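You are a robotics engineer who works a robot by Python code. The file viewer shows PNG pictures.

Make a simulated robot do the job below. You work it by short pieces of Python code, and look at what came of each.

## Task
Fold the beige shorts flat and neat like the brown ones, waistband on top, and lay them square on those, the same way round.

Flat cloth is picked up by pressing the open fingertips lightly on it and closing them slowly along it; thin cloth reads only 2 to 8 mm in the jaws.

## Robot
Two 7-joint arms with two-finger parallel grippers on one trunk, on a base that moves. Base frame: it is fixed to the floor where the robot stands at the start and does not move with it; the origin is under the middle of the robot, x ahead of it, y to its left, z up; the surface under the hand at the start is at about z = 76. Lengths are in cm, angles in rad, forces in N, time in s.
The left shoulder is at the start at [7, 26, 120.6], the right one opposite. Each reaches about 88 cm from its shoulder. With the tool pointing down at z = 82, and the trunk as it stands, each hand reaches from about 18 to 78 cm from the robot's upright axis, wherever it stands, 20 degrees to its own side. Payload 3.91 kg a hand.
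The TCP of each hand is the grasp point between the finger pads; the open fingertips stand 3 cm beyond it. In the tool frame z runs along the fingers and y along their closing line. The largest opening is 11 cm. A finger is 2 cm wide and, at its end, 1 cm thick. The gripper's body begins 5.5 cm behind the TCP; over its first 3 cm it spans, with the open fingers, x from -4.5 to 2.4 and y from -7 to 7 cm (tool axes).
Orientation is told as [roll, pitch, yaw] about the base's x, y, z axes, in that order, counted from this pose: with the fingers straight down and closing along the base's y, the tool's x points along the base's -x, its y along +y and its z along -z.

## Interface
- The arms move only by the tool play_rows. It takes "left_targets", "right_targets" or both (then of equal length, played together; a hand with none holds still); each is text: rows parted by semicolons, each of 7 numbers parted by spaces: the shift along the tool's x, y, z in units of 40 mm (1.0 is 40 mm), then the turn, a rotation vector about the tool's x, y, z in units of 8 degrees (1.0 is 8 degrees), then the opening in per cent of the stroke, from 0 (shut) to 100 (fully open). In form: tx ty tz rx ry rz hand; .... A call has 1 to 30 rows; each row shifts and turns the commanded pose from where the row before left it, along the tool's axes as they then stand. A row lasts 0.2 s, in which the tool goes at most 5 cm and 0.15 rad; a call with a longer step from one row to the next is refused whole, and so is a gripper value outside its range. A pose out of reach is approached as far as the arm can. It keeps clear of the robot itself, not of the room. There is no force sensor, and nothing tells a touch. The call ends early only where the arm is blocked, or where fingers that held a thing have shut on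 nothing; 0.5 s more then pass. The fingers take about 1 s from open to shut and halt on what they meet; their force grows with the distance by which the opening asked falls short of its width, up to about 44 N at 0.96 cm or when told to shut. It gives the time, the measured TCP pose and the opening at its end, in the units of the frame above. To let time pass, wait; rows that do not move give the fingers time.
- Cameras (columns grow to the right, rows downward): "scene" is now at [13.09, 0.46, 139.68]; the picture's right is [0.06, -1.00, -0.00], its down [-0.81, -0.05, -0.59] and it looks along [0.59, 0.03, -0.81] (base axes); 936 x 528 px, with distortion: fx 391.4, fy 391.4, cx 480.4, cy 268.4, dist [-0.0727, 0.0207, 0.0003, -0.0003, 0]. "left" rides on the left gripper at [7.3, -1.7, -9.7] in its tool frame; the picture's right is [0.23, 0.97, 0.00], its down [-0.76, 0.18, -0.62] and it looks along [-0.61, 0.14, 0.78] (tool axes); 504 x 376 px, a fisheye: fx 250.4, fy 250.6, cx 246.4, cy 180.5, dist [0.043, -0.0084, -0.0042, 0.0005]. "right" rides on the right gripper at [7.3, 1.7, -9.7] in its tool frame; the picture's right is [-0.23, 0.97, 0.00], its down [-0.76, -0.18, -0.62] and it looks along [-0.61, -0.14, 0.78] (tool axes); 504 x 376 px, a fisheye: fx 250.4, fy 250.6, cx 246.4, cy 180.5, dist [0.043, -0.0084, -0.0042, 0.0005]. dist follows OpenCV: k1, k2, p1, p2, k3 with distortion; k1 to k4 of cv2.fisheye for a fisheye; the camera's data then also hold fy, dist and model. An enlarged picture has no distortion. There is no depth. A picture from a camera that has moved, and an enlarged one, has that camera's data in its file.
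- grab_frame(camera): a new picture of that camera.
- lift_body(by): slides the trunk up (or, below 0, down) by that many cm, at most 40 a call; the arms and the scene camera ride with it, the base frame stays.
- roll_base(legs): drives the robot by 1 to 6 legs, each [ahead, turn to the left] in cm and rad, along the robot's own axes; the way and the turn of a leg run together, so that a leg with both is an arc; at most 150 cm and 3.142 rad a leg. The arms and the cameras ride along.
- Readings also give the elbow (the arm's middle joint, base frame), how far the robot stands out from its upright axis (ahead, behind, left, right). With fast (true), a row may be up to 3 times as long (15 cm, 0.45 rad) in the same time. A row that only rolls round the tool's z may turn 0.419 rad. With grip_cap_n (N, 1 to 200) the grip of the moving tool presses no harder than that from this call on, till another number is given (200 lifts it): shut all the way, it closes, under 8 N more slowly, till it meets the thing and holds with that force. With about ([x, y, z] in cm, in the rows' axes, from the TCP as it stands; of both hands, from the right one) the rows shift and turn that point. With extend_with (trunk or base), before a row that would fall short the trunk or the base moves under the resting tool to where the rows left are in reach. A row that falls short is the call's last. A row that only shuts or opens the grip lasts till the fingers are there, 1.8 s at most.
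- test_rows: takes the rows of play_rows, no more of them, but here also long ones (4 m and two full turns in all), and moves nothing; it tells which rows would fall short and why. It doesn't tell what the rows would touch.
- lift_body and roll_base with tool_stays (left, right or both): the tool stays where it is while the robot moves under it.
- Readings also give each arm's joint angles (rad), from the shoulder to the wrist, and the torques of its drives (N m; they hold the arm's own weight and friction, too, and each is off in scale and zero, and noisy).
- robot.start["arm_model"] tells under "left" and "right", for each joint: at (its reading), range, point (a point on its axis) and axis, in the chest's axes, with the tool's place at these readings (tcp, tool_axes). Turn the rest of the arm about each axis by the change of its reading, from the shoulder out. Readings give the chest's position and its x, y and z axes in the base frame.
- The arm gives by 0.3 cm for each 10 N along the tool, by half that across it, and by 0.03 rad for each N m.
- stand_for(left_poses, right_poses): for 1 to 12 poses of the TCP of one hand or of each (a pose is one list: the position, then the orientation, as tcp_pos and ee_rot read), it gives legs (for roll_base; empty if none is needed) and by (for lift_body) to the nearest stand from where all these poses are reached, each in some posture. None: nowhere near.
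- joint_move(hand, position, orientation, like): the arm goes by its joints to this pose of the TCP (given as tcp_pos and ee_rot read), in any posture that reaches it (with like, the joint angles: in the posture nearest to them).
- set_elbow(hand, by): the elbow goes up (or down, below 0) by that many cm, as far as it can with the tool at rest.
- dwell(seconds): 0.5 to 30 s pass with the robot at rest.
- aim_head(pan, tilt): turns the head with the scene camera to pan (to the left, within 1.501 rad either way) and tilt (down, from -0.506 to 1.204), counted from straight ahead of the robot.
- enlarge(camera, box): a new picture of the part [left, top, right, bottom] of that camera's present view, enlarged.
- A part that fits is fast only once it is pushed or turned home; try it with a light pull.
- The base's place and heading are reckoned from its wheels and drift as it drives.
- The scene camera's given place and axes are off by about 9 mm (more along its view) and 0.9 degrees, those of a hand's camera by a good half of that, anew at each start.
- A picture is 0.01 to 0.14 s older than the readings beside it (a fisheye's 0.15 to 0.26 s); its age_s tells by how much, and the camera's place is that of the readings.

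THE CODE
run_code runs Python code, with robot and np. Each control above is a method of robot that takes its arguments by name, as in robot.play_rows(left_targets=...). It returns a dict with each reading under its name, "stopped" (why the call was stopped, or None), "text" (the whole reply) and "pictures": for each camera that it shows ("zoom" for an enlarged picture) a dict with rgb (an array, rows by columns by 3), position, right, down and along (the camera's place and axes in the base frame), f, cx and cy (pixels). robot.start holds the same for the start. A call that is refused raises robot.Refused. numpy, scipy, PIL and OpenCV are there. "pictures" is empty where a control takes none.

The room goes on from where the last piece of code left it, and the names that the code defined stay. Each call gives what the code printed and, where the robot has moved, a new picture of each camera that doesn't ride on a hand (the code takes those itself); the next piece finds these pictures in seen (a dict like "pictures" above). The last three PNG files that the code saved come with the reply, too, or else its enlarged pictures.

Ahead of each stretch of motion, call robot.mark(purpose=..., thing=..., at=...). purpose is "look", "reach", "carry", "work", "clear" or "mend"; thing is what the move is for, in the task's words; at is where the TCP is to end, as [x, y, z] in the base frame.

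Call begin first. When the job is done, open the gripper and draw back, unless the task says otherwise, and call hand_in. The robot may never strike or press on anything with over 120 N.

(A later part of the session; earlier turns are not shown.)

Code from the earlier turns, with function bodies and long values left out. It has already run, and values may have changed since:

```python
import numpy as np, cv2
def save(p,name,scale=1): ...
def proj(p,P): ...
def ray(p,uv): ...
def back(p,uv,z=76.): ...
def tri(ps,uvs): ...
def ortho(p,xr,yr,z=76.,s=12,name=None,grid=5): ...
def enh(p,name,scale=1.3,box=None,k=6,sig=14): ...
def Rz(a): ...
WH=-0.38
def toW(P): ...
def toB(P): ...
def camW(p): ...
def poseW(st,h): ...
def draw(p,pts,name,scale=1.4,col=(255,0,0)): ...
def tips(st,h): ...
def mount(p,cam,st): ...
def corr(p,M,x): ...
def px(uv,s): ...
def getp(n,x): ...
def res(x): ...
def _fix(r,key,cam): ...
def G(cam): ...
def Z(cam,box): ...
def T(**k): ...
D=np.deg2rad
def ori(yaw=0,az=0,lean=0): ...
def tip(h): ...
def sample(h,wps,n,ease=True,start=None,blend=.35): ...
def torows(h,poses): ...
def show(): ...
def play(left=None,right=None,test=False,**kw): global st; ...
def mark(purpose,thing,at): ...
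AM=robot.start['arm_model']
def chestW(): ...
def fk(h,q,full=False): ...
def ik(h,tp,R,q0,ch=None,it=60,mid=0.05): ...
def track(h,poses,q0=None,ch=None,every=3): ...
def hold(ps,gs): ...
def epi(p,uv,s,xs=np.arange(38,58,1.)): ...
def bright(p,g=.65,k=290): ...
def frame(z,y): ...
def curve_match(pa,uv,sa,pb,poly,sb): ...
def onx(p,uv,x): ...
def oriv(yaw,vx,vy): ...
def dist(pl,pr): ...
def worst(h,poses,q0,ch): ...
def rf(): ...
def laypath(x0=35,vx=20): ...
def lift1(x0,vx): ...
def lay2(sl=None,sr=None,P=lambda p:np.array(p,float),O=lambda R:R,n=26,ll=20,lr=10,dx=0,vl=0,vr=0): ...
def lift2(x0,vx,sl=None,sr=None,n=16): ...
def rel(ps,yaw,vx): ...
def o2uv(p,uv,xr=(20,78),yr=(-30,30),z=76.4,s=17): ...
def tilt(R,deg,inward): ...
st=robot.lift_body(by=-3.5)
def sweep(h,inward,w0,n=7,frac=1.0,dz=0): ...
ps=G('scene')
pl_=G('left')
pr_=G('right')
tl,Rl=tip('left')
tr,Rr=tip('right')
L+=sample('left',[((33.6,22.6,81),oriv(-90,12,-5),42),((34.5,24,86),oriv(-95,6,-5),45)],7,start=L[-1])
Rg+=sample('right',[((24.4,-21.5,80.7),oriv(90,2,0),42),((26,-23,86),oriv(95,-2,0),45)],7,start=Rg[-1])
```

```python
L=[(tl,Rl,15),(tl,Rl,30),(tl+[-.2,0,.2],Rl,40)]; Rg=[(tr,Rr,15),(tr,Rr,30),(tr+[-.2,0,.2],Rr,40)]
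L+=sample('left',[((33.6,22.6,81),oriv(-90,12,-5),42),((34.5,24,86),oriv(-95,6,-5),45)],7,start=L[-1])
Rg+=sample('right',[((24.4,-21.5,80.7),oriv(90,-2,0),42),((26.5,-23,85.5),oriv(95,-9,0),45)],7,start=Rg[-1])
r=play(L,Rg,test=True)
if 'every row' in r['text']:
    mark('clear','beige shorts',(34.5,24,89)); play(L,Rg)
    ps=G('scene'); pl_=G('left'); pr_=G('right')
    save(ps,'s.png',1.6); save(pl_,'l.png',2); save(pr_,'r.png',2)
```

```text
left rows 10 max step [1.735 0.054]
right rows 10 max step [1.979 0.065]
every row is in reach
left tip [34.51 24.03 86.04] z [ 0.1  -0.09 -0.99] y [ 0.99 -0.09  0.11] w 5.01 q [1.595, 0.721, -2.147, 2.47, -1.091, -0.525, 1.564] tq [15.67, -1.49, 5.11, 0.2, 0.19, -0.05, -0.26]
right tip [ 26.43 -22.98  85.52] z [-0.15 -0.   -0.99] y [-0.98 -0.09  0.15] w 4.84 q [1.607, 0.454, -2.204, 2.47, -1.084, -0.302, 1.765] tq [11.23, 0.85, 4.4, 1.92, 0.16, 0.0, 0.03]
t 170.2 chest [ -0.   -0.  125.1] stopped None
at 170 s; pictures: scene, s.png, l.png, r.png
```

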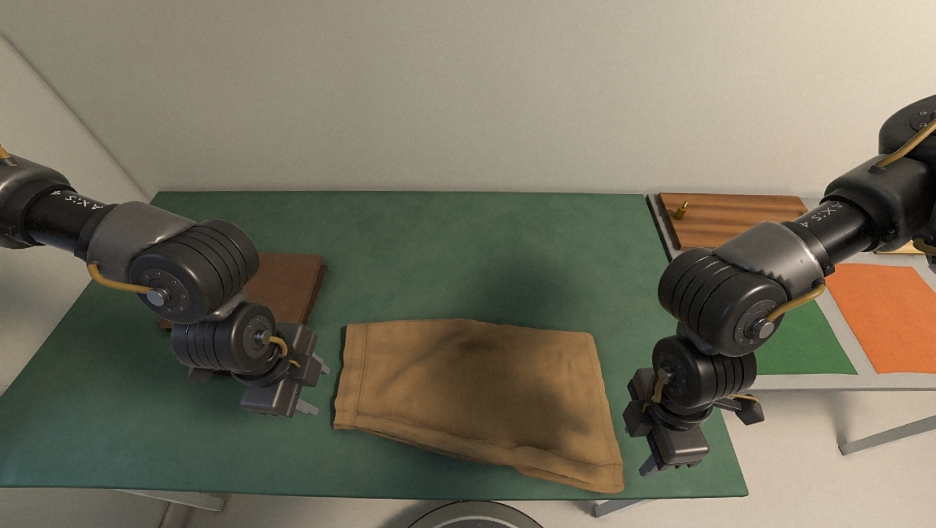

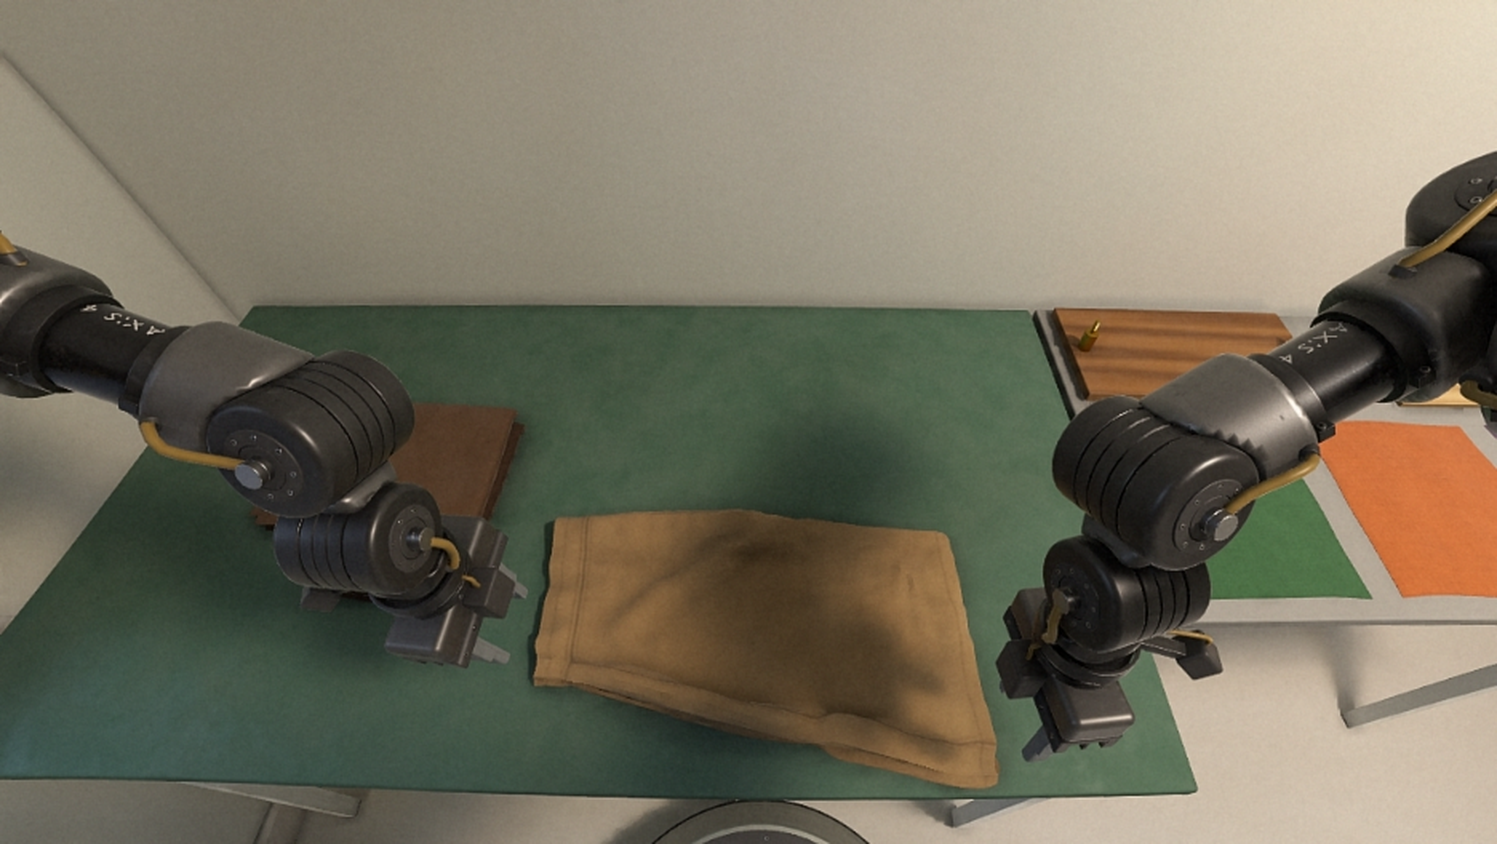

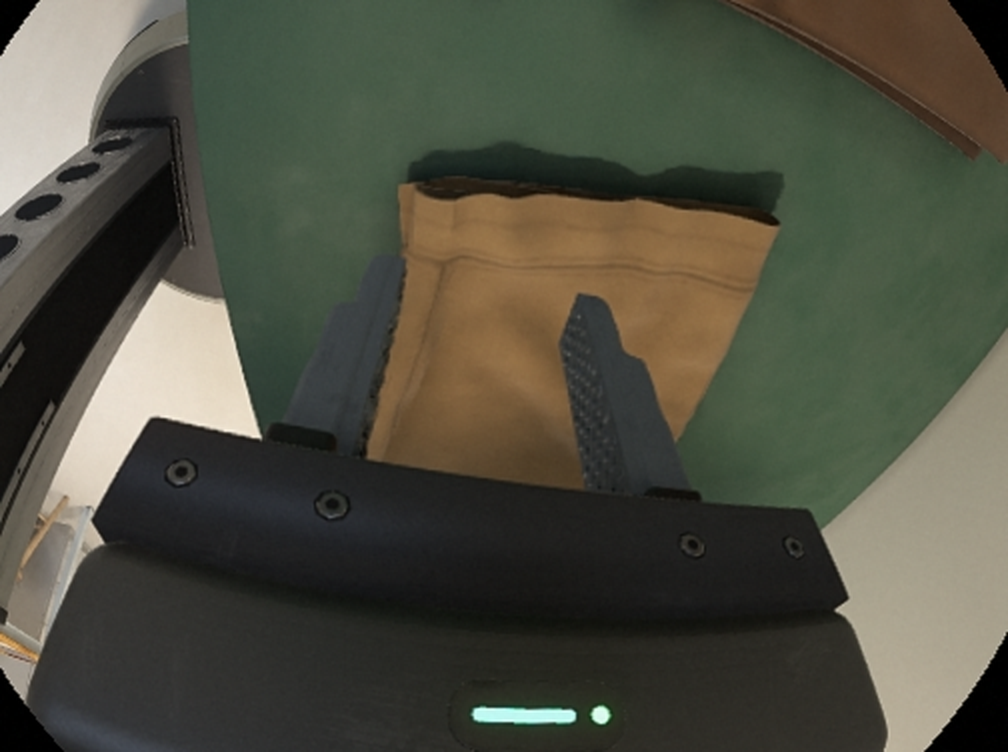

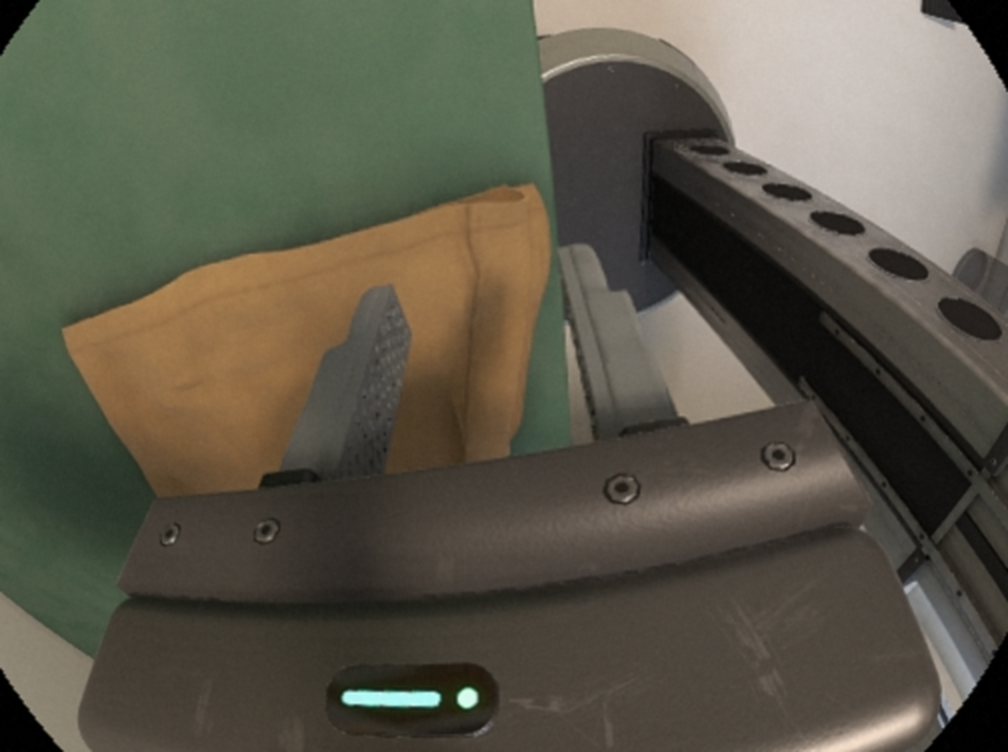

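```python
z1=Z('scene',(320,295,640,510)); save(z1,'z1.png',1.6)
z2=Z('scene',(400,410,630,505)); save(z2,'z2.png',1.6)
ortho(z1,(20,58),(-28,30),z=76.7,s=22,name='o.png')
print(z1['rgb'].shape)
```

```text
(526, 936, 3)
at 170 s; pictures: z1.png, z2.png, o.png
```

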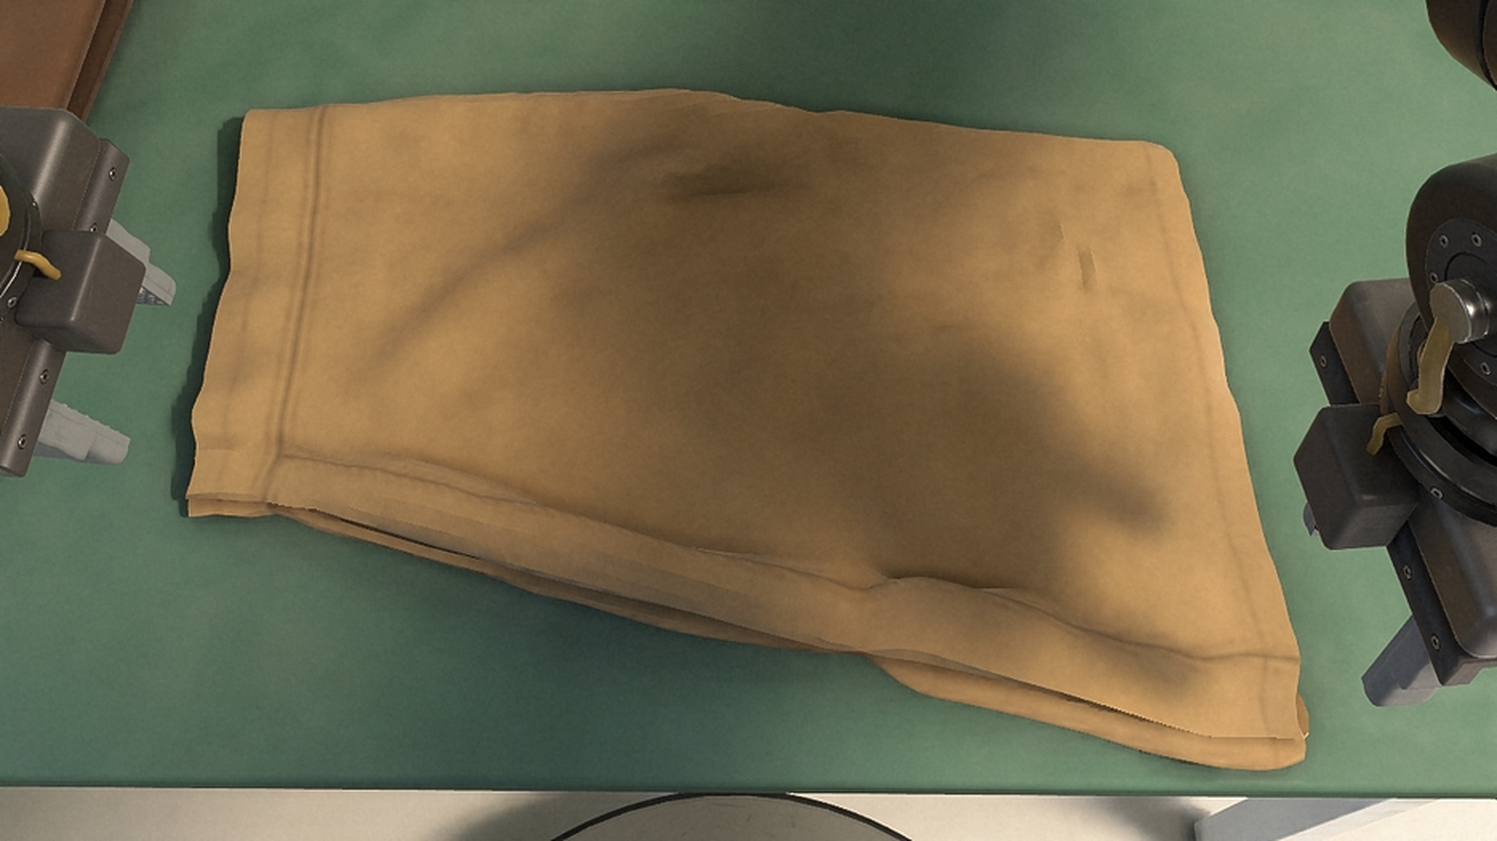

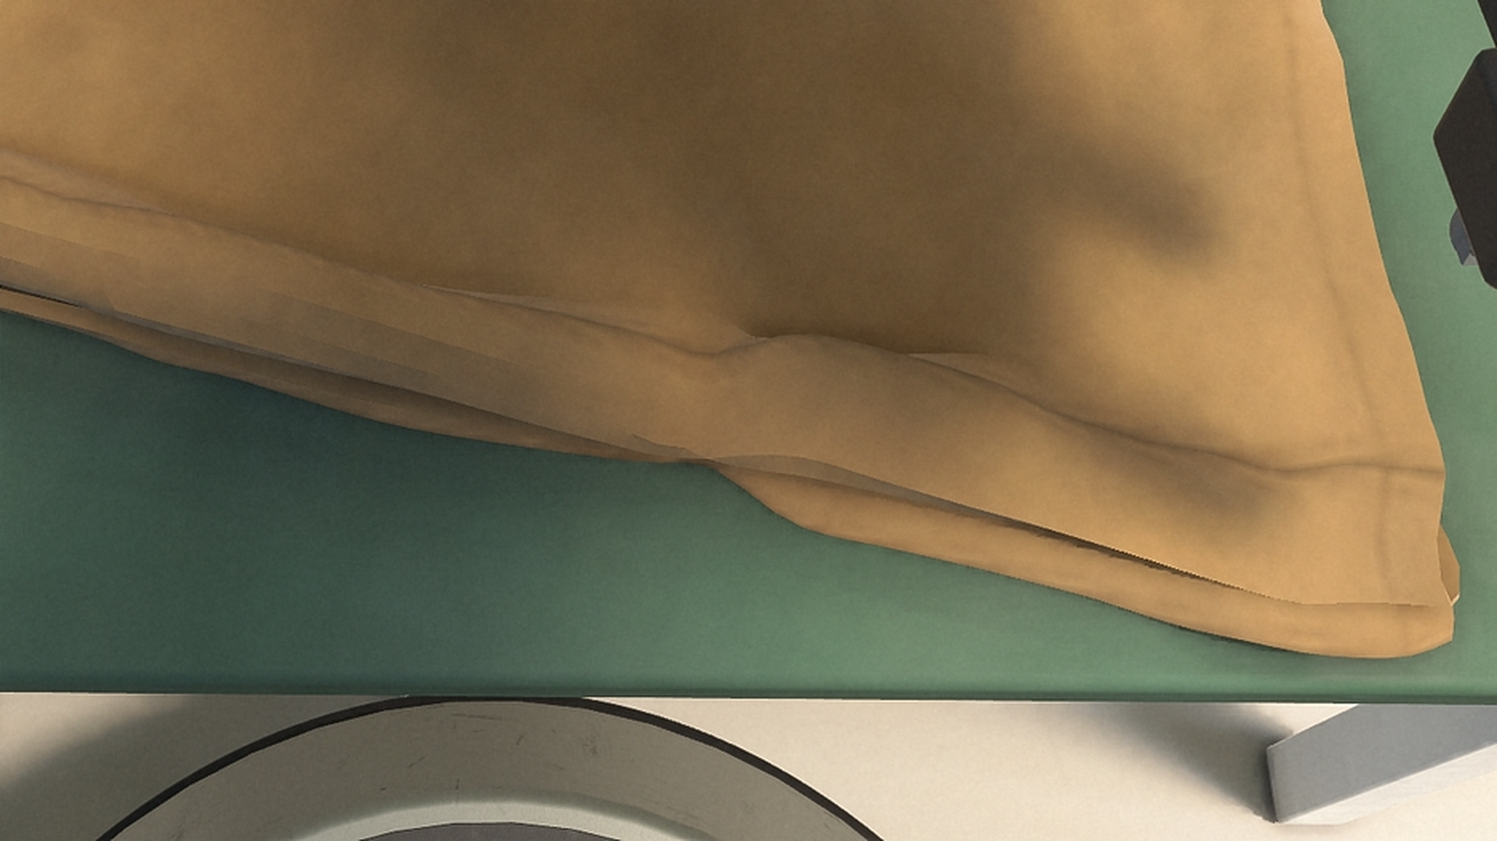

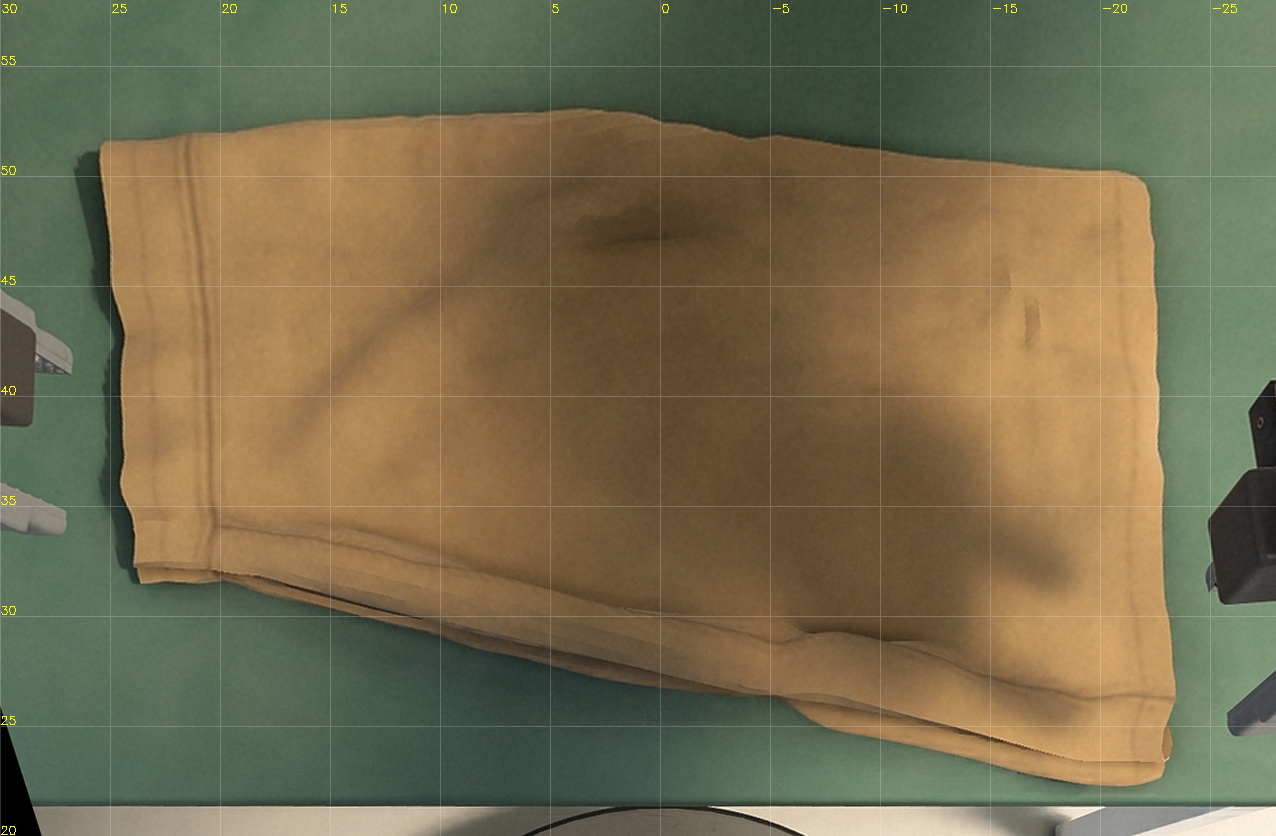

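```python
z2=Z('scene',(490,435,635,500)); save(z2,'z2.png',1.6)
z3=Z('right',(170,70,300,240)); save(z3,'z3.png',2)
z4=Z('left',(170,70,300,240)); save(z4,'z4.png',2)
```

```text
at 170 s; pictures: z2.png, z3.png, z4.png
```

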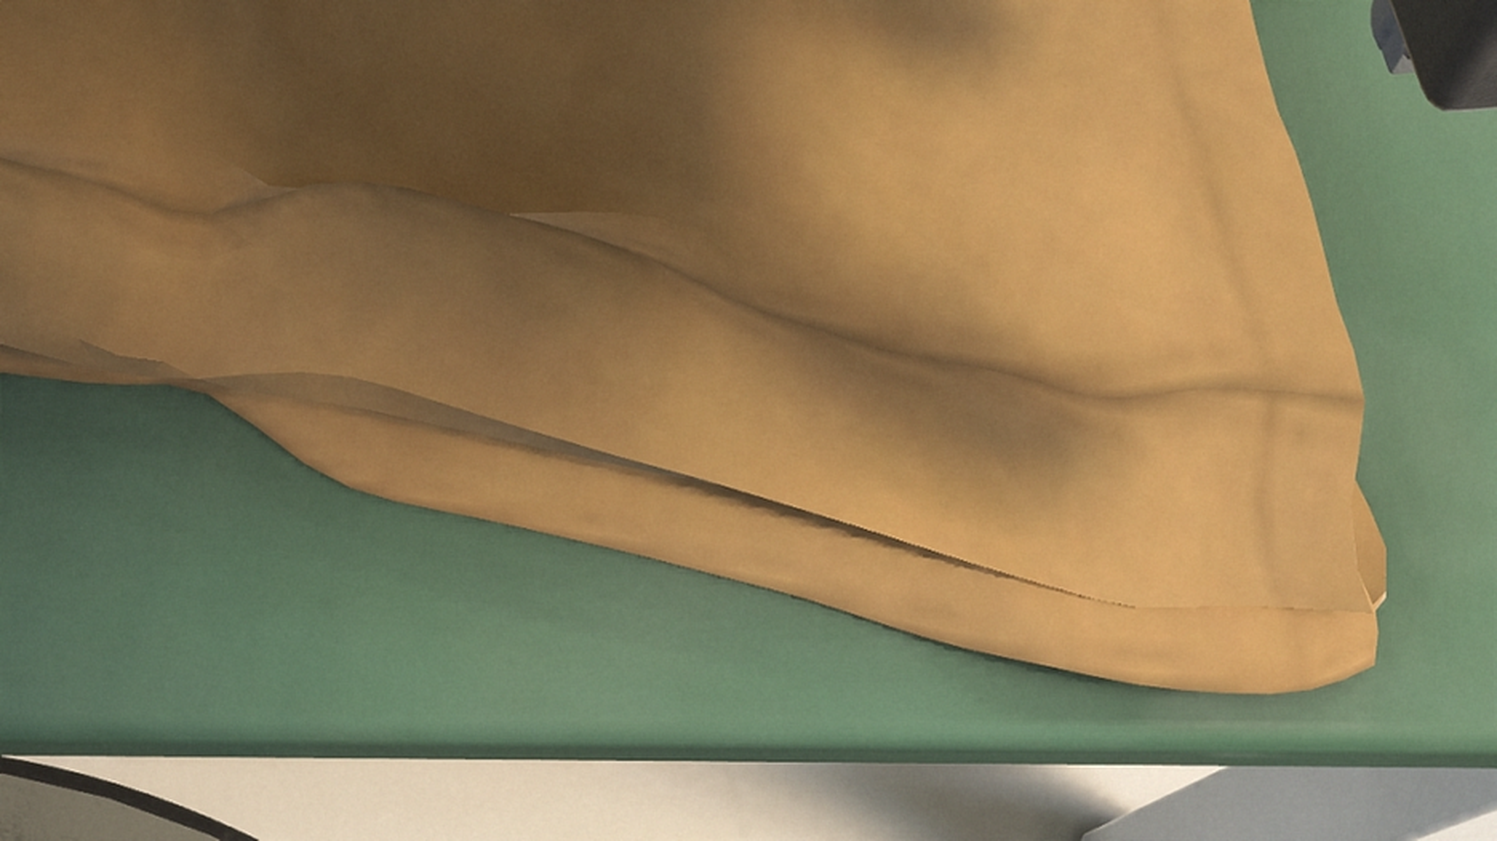

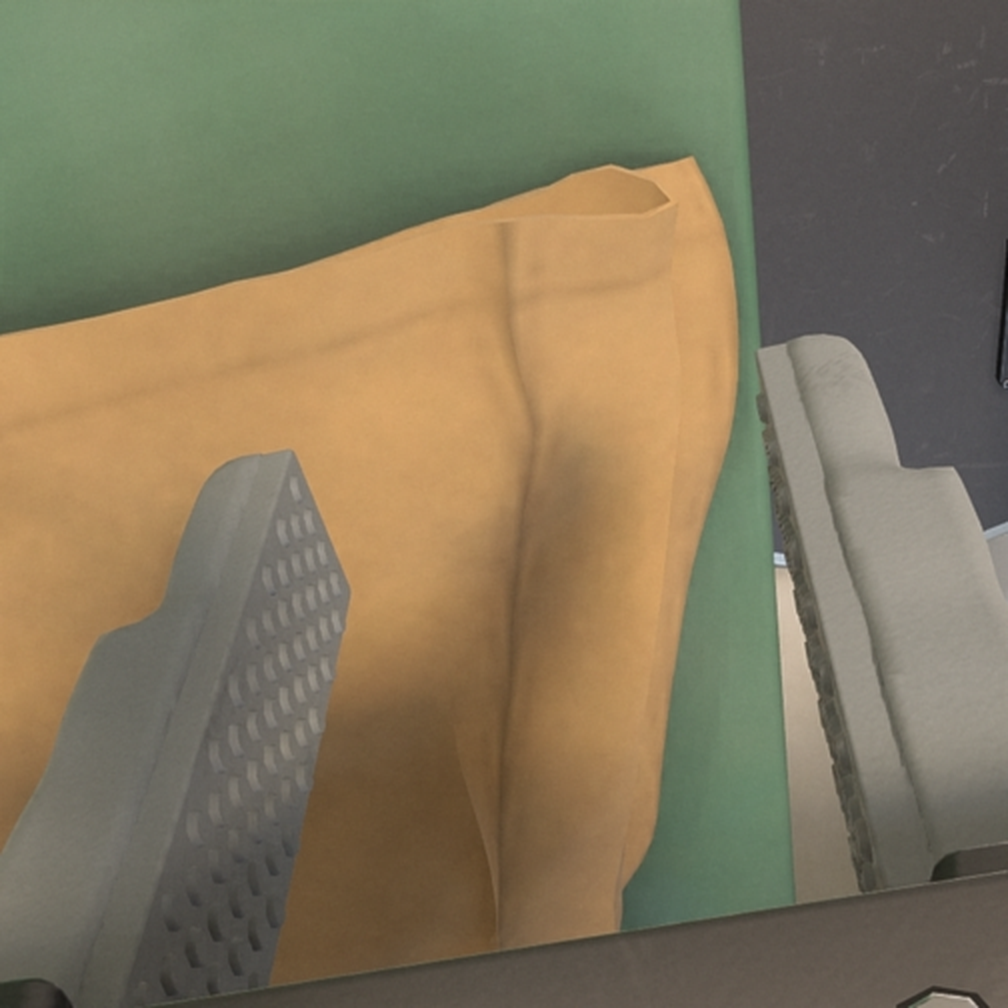

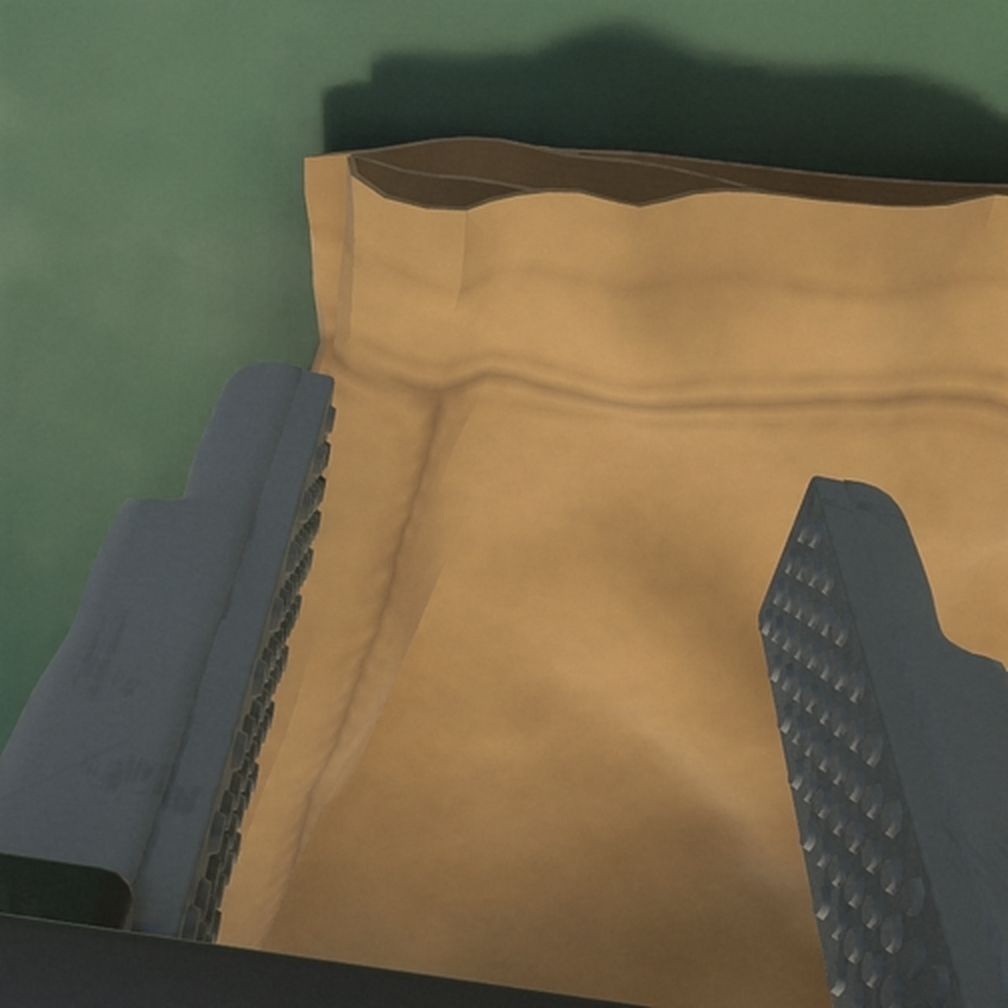

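```python
poly=[(1360,402),(1260,392),(1190,388),(1100,398),(1000,372),(880,347),(760,312),(650,258),(530,215),(400,186),(330,184),(210,215),(100,185),(0,158)]
for uv in [(505,225),(512,300),(533,420),(522,520),(510,650),(502,780),(498,900)]:
    print(uv,curve_match(z3,uv,2,z2,poly,1.6))
print('hem pts',tri([z3,z2],[px((505,222),2),px((1362,402),1.6)]),tri([z3,z2],[px((676,203),2),px((1372,610),1.6)]),tri([z3,z2],[px((693,157),2),px((1375,665),1.6)]))
poly1=[(282,456),(340,462),(400,474),(480,492),(560,512),(640,535),(720,555),(800,575)]
for uv in [(442,395),(415,500),(382,620),(340,740),(305,820),(275,920)]:
    print(uv,curve_match(z4,uv,2,z1,poly1,1.6))
pl_=G('left')
print('waist near top',tri([z4,z1],[px((350,158),2),px((187,494),1.6)]),'bottom',tri([z4,z1],[px((305,157),2),px((189,516),1.6)]))
print('waist far',tri([pl_,z1],[px((779,225),2),px((246,110),1.6)]))
z5=Z('left',(270,70,410,180)); save(z5,'z5.png',2)
z6=Z('scene',(325,310,400,440)); save(z6,'z6.png',1.6)
```

```text
(505, 225) (array([ 25.99, -22.95,  77.86]), 0.03)
(512, 300) (array([ 26.07, -21.84,  78.04]), 0.0)
(533, 420) (array([ 26.08, -19.78,  78.16]), 0.0)
(522, 520) (array([ 26.56, -17.39,  77.27]), 0.0)
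(510, 650) (array([ 27.28, -14.42,  77.08]), 0.0)
(502, 780) (array([ 27.96, -12.09,  78.13]), 0.01)
(498, 900) (array([28.61, -9.28, 78.64]), 0.0)
hem pts (array([ 25.986, -22.987,  77.841]), [0.03, 0.03]) (array([ 23.263, -22.629,  77.487]), [0.02, 0.02]) (array([ 22.708, -22.893,  76.353]), [0.02, 0.02])
(442, 395) (array([33.81, 19.86, 77.46]), 0.03)
(415, 500) (array([33.4 , 18.46, 78.61]), 0.0)
(382, 620) (array([32.93, 16.61, 79.69]), 0.0)
(340, 740) (array([32.28, 15.  , 81.09]), 0.0)
(305, 820) (array([31.78, 15.77, 83.56]), 0.0)
(275, 920) (array([31.31, 13.19, 83.62]), 0.0)
waist near top (array([32.181, 23.747, 77.194]), [0.1, 0.1]) bottom (array([31.434, 23.555, 76.83 ]), [0.04, 0.04])
waist far (array([50.467, 24.772, 78.215]), [0.19, 0.19])
at 170 s; pictures: z5.png, z6.png
```

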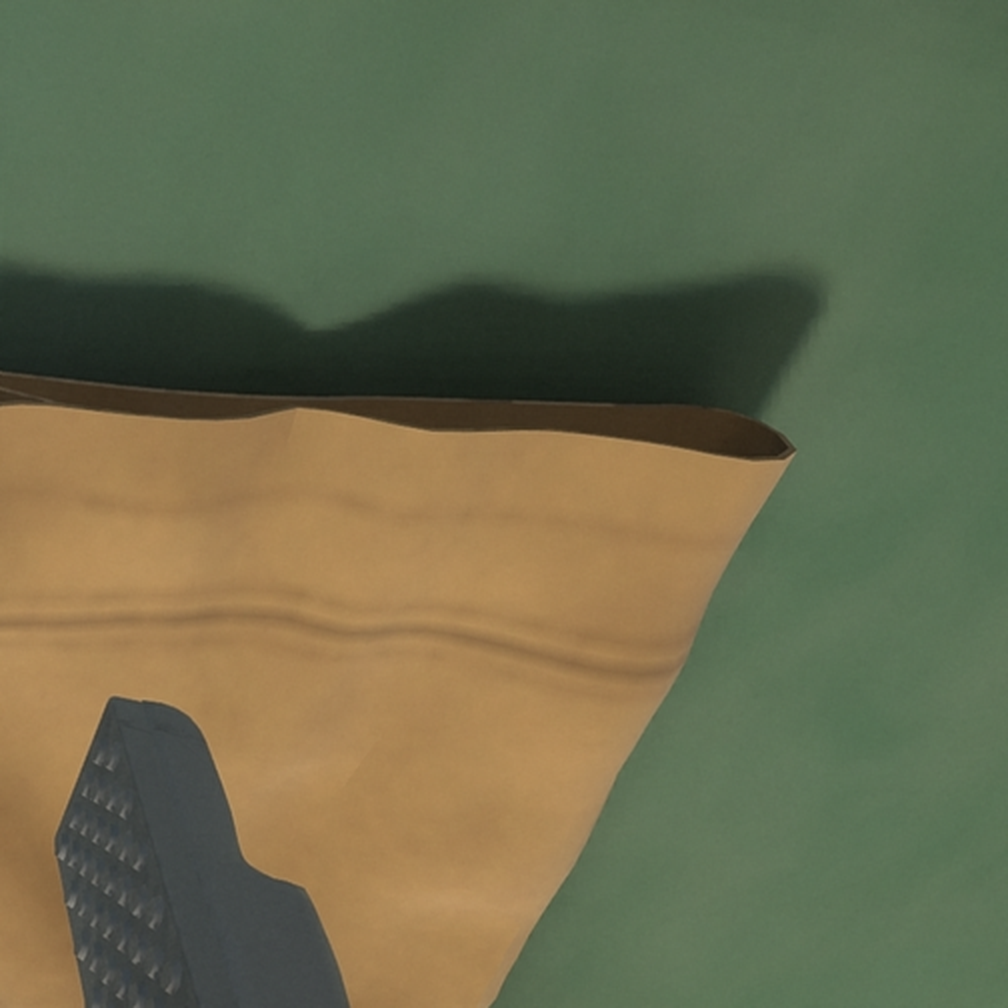

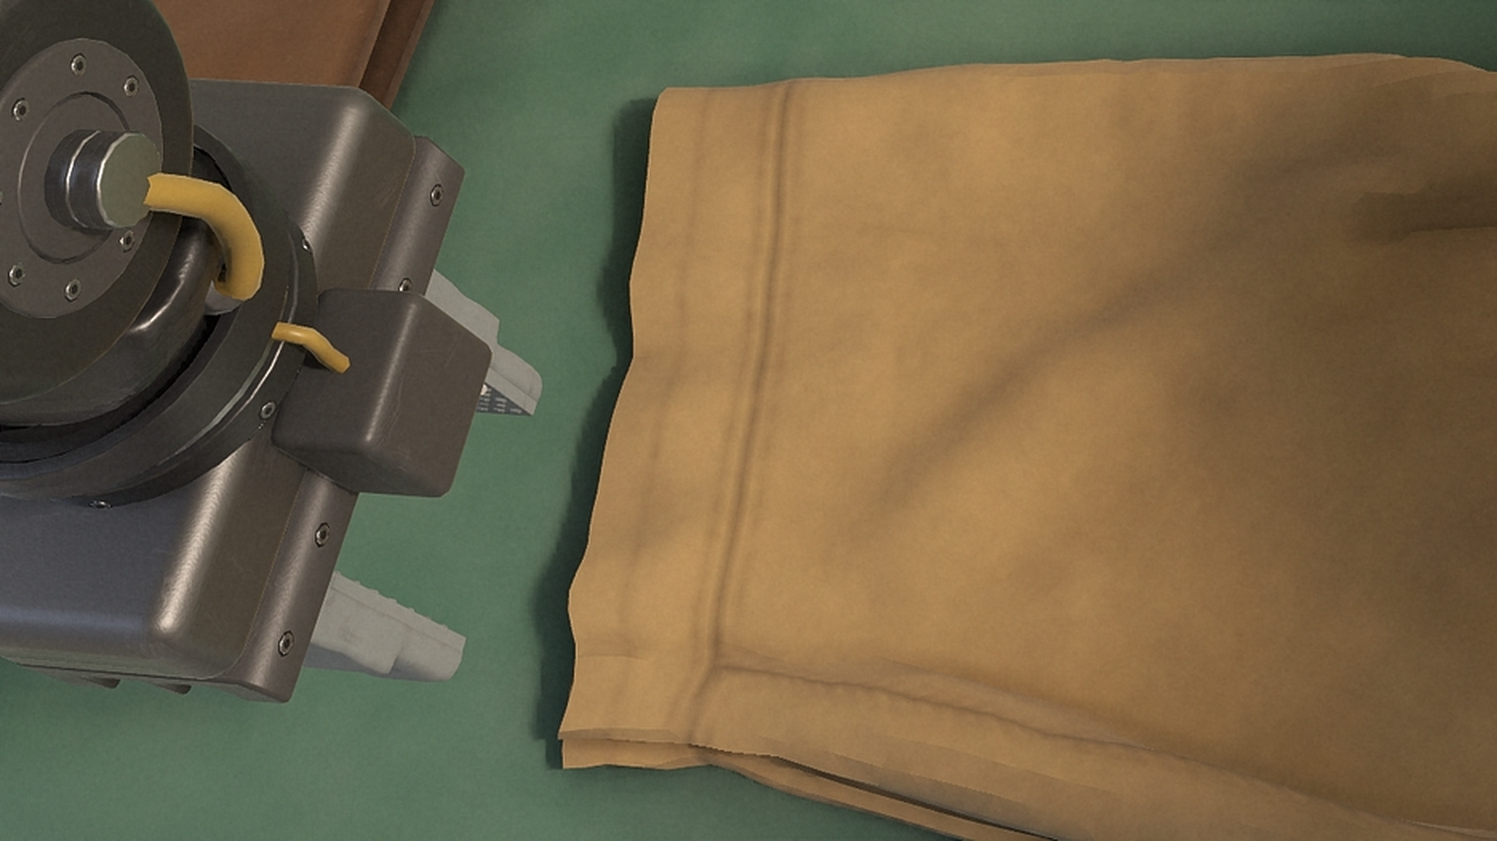

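```python
def virt(poses,bx,by,hd,cz):
    c,Rch=chestW(); h=np.arctan2(Rch[1,0],Rch[0,0]); Rr=Rz(h-D(hd))
    return [(Rr@(p-np.array([bx,by,cz]))+c,Rr@R,g) for p,R,g in poses]
def foldpath(leanL,leanR,xl=34.5,xr=48.3,vy0=0,vy1=0):
    L=[];Rr=[]
    ys=[(23,82),(23,76.4),(20,84),(12,92),(-2.5,95),(-14,91),(-22,84),(-26,78.5),(-26,85)]
    for i,(y,z) in enumerate(ys):
        vy=vy0+(vy1-vy0)*np.clip((23-y)/49,0,1)
        L.append((np.array([xl,y,z]),oriv(-180,leanL,vy),40)); Rr.append((np.array([xr,y,z]),oriv(180,leanR,vy),40))
    return L,Rr
def vtest(L,Rr,bx,by,hd,cz,n=6):
    L=virt(L,bx,by,hd,cz); Rr=virt(Rr,bx,by,hd,cz)
    L=sample('left',[L[0]],n,ease=False)+L[1:]; Rr=sample('right',[Rr[0]],n,ease=False)+Rr[1:]
    r=robot.test_rows(left_targets=torows('left',L)[0],right_targets=torows('right',Rr)[0]); return r['text']
for (bx,by,hd,cz) in [(0,0,-2,125.2),(0,0,12,125.2),(0,0,12,115)]:
    L,Rr=foldpath(10,-10)
    print(bx,by,hd,cz,vtest(L,Rr,bx,by,hd,cz))
```

```text
0 0 -2 125.2 left hand would fall short: row 11, 12, 13, 14 (row 11: joint 2, 5 at its end (1 is at the shoulder); short by 1.1 cm and 0.0 rad; no clear posture reaches the last pose from here; with extend_with the robot looks for a place from which the rows are in reach)
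right hand would fall short: row 5, 6, 7, 8, 9 (row 5: joint 2, 5 at its end (1 is at the shoulder); short by 3.9 cm and 0.105 rad; another posture of the arm reaches the last pose; with extend_with the robot looks for a place from which the rows are in reach)
0 0 12 125.2 left hand would fall short: row 11, 12, 13, 14 (row 11: joint 2, 5 at its end (1 is at the shoulder); short by 9.6 cm and 0.0 rad; no clear posture reaches the last pose from here; with extend_with the robot looks for a place from which the rows are in reach)
right hand would fall short: row 6, 7, 8 (row 6: joint 2 at its end (1 is at the shoulder); short by 3.0 cm and 0.087 rad; another posture of the arm reaches the last pose; with extend_with the robot looks for a place from which the rows are in reach)
0 0 12 115 left hand would fall short: row 11, 12, 13, 14 (row 11: the arm would meet the robot's body; short by 10.1 cm and 0.0 rad; no clear posture reaches the last pose from here; with extend_with the robot looks for a place from which the rows are in reach)
right hand would fall short: row 6, 7, 8 (row 6: joint 2 at its end (1 is at the shoulder); short by 1.6 cm and 0.035 rad; another posture of the arm reaches the last pose; with extend_with the robot looks for a place from which the rows are in reach)
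at 170 s; pictures: scene
```

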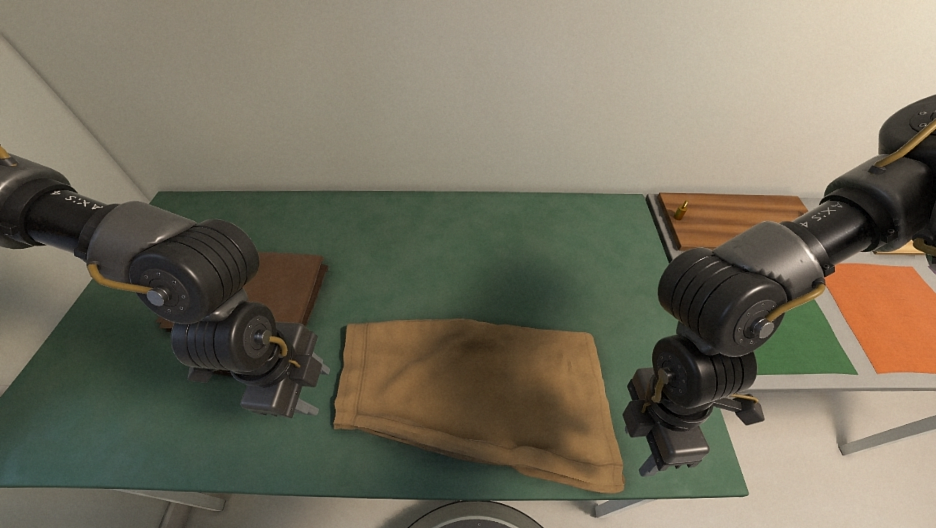

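```python
import time,itertools
def chv(bx,by,hd,cz): return (np.array([bx,by,cz],float),Rz(D(hd)))
ql=np.array(st['left_joint angles']); qr=np.array(st['right_joint angles'])
def maxy(h,x,z,R,ch,q0,sg):
    q=q0.copy(); last=None
    for y in np.arange(-10,45,2.):
        q,e,el=ik(h,(x,sg*y,z),R,q,ch,it=60 if last is None else 25)
        if e<.4: last=(y,q.round(2),el.round(0))
        elif last is not None: break
    return last
t0=time.time()
for cz in (105,115,125):
  for x in (34.5,42,48.5,56):
    print(cz,x,[ (ln,(lambda r:r and r[0])(maxy('left',x,77,oriv(-180,ln,0),chv(0,0,0,cz),np.array([1.2,.3,-1.9,2,-1,-1,0.]),-1))) for ln in (-10,0,15,30)])
print(time.time()-t0)
```

```text
105 34.5 [(-10, np.float64(14.0)), (0, np.float64(12.0)), (15, np.float64(8.0)), (30, None)]
105 42 [(-10, np.float64(14.0)), (0, np.float64(14.0)), (15, np.float64(12.0)), (30, np.float64(6.0))]
105 48.5 [(-10, np.float64(10.0)), (0, np.float64(12.0)), (15, np.float64(14.0)), (30, np.float64(10.0))]
105 56 [(-10, np.float64(6.0)), (0, np.float64(8.0)), (15, np.float64(12.0)), (30, np.float64(12.0))]
115 34.5 [(-10, np.float64(12.0)), (0, np.float64(12.0)), (15, np.float64(8.0)), (30, None)]
115 42 [(-10, np.float64(12.0)), (0, np.float64(14.0)), (15, np.float64(12.0)), (30, np.float64(4.0))]
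115 48.5 [(-10, np.float64(10.0)), (0, np.float64(12.0)), (15, np.float64(14.0)), (30, np.float64(12.0))]
115 56 [(-10, np.float64(4.0)), (0, np.float64(8.0)), (15, np.float64(12.0)), (30, np.float64(18.0))]
125 34.5 [(-10, np.float64(12.0)), (0, np.float64(12.0)), (15, np.float64(10.0)), (30, np.float64(22.0))]
125 42 [(-10, np.float64(12.0)), (0, np.float64(12.0)), (15, np.float64(14.0)), (30, np.float64(10.0))]
125 48.5 [(-10, np.float64(8.0)), (0, np.float64(10.0)), (15, np.float64(16.0)), (30, np.float64(20.0))]
125 56 [(-10, np.float64(2.0)), (0, np.float64(6.0)), (15, np.float64(14.0)), (30, np.float64(18.0))]
2.5572245121002197
at 170 s; pictures: none, as the robot has not moved
```

```python
print('waist notch',tri([z5,z6],[px((297,408),2),px((633,358),1.6)]))
print('waist bump',tri([z4,z6],[px((640,205),2),px((586,560),1.6)]),tri([z4,z6],[px((465,209),2),px((569,605),1.6)]))
print('waist far',tri([z5,z6],[px((796,452),2),px((665,88),1.6)]))
AX=3.5
def rpath():
    return [(np.array(p,float),oriv(180+AX,vx,vy),40) for p,vx,vy in [((40.7,23.3,82),5,-6),((40.7,23.3,76.4),5,-6),((41,20,81),5,-3),((41.5,10,90),5,0),((42.2,-2.5,101),5,10),((43,-14,91),5,25),((43.7,-24,81),5,38),((43.9,-26,78),5,40),((44,-29,84),5,35)]]
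def vt(L,Rr,bx,by,hd,cz,n=4):
    a={}
    for h,Pp in (('left',L),('right',Rr)):
        if Pp is None: continue
        Pp=virt(Pp,bx,by,hd,cz); a[h+'_targets']=torows(h,sample(h,[Pp[0]],n,ease=False)+Pp[1:])[0]
    return robot.test_rows(**a)['text']
for hd in (15,20,24):
    Rr=rpath(); L=[(Rz(D(hd))@np.array([36,36,88.]),oriv(-120+hd,0,0),45)]*len(Rr)
    print(hd,vt(L,Rr,0,0,hd,125.2))
    L2=[(np.array(p,float),oriv(-180+AX,8,-12),45) for p in [(31,10,86),(30.5,-3,84),(30.5,-3,76.7),(30.5,-5,84)]]
    R2=[(np.array(p,float),oriv(180+AX,0,-12),45) for p in [(49,-10,86),(49,-2,84),(49,-2,76.7),(49,-4,84)]]
    print('  edge',vt(L2,R2,0,0,hd,125.2))
```

```text
waist notch (array([42.531, 24.167, 77.045]), [0.03, 0.03])
waist bump (array([36.48 , 23.83 , 77.927]), [0.02, 0.02]) (array([34.329, 23.748, 78.928]), [0.6, 0.6])
waist far (array([50.688, 24.721, 78.047]), [0.08, 0.08])
15 right hand would fall short: row 4, 5 (row 4: joint 2, 5 at its end (1 is at the shoulder); short by 1.6 cm and 0.052 rad; another posture of the arm reaches the last pose; with extend_with the robot looks for a place from which the rows are in reach)
  edge every row is in reach
20 right hand would fall short: row 9 (row 9: joint 3, 4 at its end (1 is at the shoulder); short by 11.8 cm and 0.192 rad; another posture of the arm reaches the last pose; with extend_with the robot looks for a place from which the rows are in reach)
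  edge every row is in reach
24 right hand would fall short: row 8, 9, 10, 11, 12 (row 8: joint 3, 4 at its end (1 is at the shoulder); short by 0.7 cm and 0.0 rad; another posture of the arm reaches the last pose; with extend_with the robot looks for a place from which the rows are in reach)
  edge every row is in reach
at 170 s; pictures: scene
```

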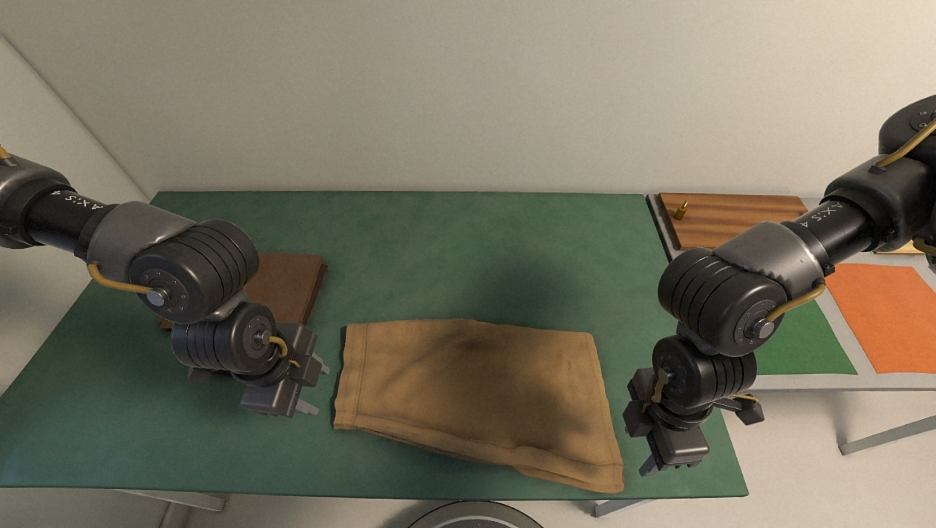

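```python
def rpath():
    return [(np.array(p,float),oriv(180+AX,vx,vy),40) for p,vx,vy in [((40.7,23.3,82),0,-6),((40.7,23.3,76.4),0,-6),((41,20,81),0,-3),((41.5,10,90),0,0),((42.2,-2.5,101),0,5),((42.6,-9,96),0,14),((43,-14,91),0,22),((43.7,-24,81),0,36),((43.9,-26,78),0,40),((44,-29,84),0,35)]]
for bx,by,hd,cz in [(0,0,20,125.2),(-4,-.6,18,125.2),(-4,-.6,20,125.2),(-4,-.6,23,125.2),(-6,-1,21,125.2)]:
    Rr=rpath(); L=[(Rz(D(hd))@np.array([36,36,88.])+[bx,by,0],oriv(-120+hd,0,0),45)]*len(Rr)
    print(bx,hd,vt(L,Rr,bx,by,hd,cz))
    print('  edge',vt(L2,R2,bx,by,hd,cz))
```

```text
0 20 every row is in reach
  edge every row is in reach
-4 18 right hand would fall short: row 4, 5 (row 4: joint 2 at its end (1 is at the shoulder); short by 0.5 cm and 0.017 rad; another posture of the arm reaches the last pose; with extend_with the robot looks for a place from which the rows are in reach)
  edge every row is in reach
-4 20 right hand would fall short: row 5 (row 5: the arm would meet the robot's body; short by 0.7 cm and 0.0 rad; another posture of the arm reaches the last pose; with extend_with the robot looks for a place from which the rows are in reach)
  edge every row is in reach
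-4 23 every row is in reach
  edge every row is in reach
-6 21 right hand would fall short: row 5 (row 5: joint 2 at its end (1 is at the shoulder); short by 1.0 cm and 0.0 rad; another posture of the arm reaches the last pose; with extend_with the robot looks for a place from which the rows are in reach)
  edge every row is in reach
at 170 s; pictures: scene
```

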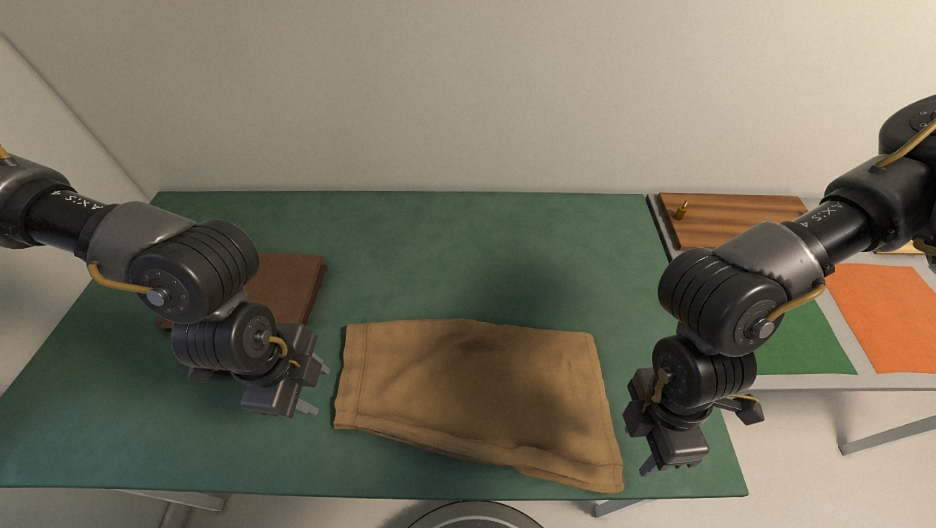

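```python
ref_s=G('scene'); ref_z=z1
print(WH)
c,Rch=chestW(); print(np.rad2deg(np.arctan2(Rch[1,0],Rch[0,0])))
mark('reach','beige shorts waistband',(40.7,23.3,79.4))
st=robot.roll_base(legs=[[0,0.395]]); show()
c,Rch=chestW(); print(np.rad2deg(np.arctan2(Rch[1,0],Rch[0,0])))
ps=G('scene'); a=ortho(ref_s,(15,95),(-50,70),z=76.1,s=10,name='o0.png'); b=ortho(ps,(15,95),(-50,70),z=76.1,s=10,name='o1.png')
```

```text
-0.38
-2.0551315824300627
left tip [22.89 35.19 86.02] z [ 0.13 -0.05 -0.99] y [0.95 0.3  0.11] w 5.01 q [1.593, 0.719, -2.147, 2.47, -1.093, -0.529, 1.567] tq [16.52, -0.96, 4.16, 1.1, -0.09, 0.18, -0.07]
right tip [ 33.19 -11.36  85.46] z [-0.14 -0.06 -0.99] y [-0.88 -0.45  0.15] w 4.84 q [1.606, 0.454, -2.206, 2.47, -1.084, -0.302, 1.763] tq [11.45, 1.48, 4.58, 1.95, 0.21, 0.02, -0.05]
t 172.0 chest [  0.   -0.1 125.1] stopped None
20.099165797505936
at 172 s; pictures: scene, o0.png, o1.png
```

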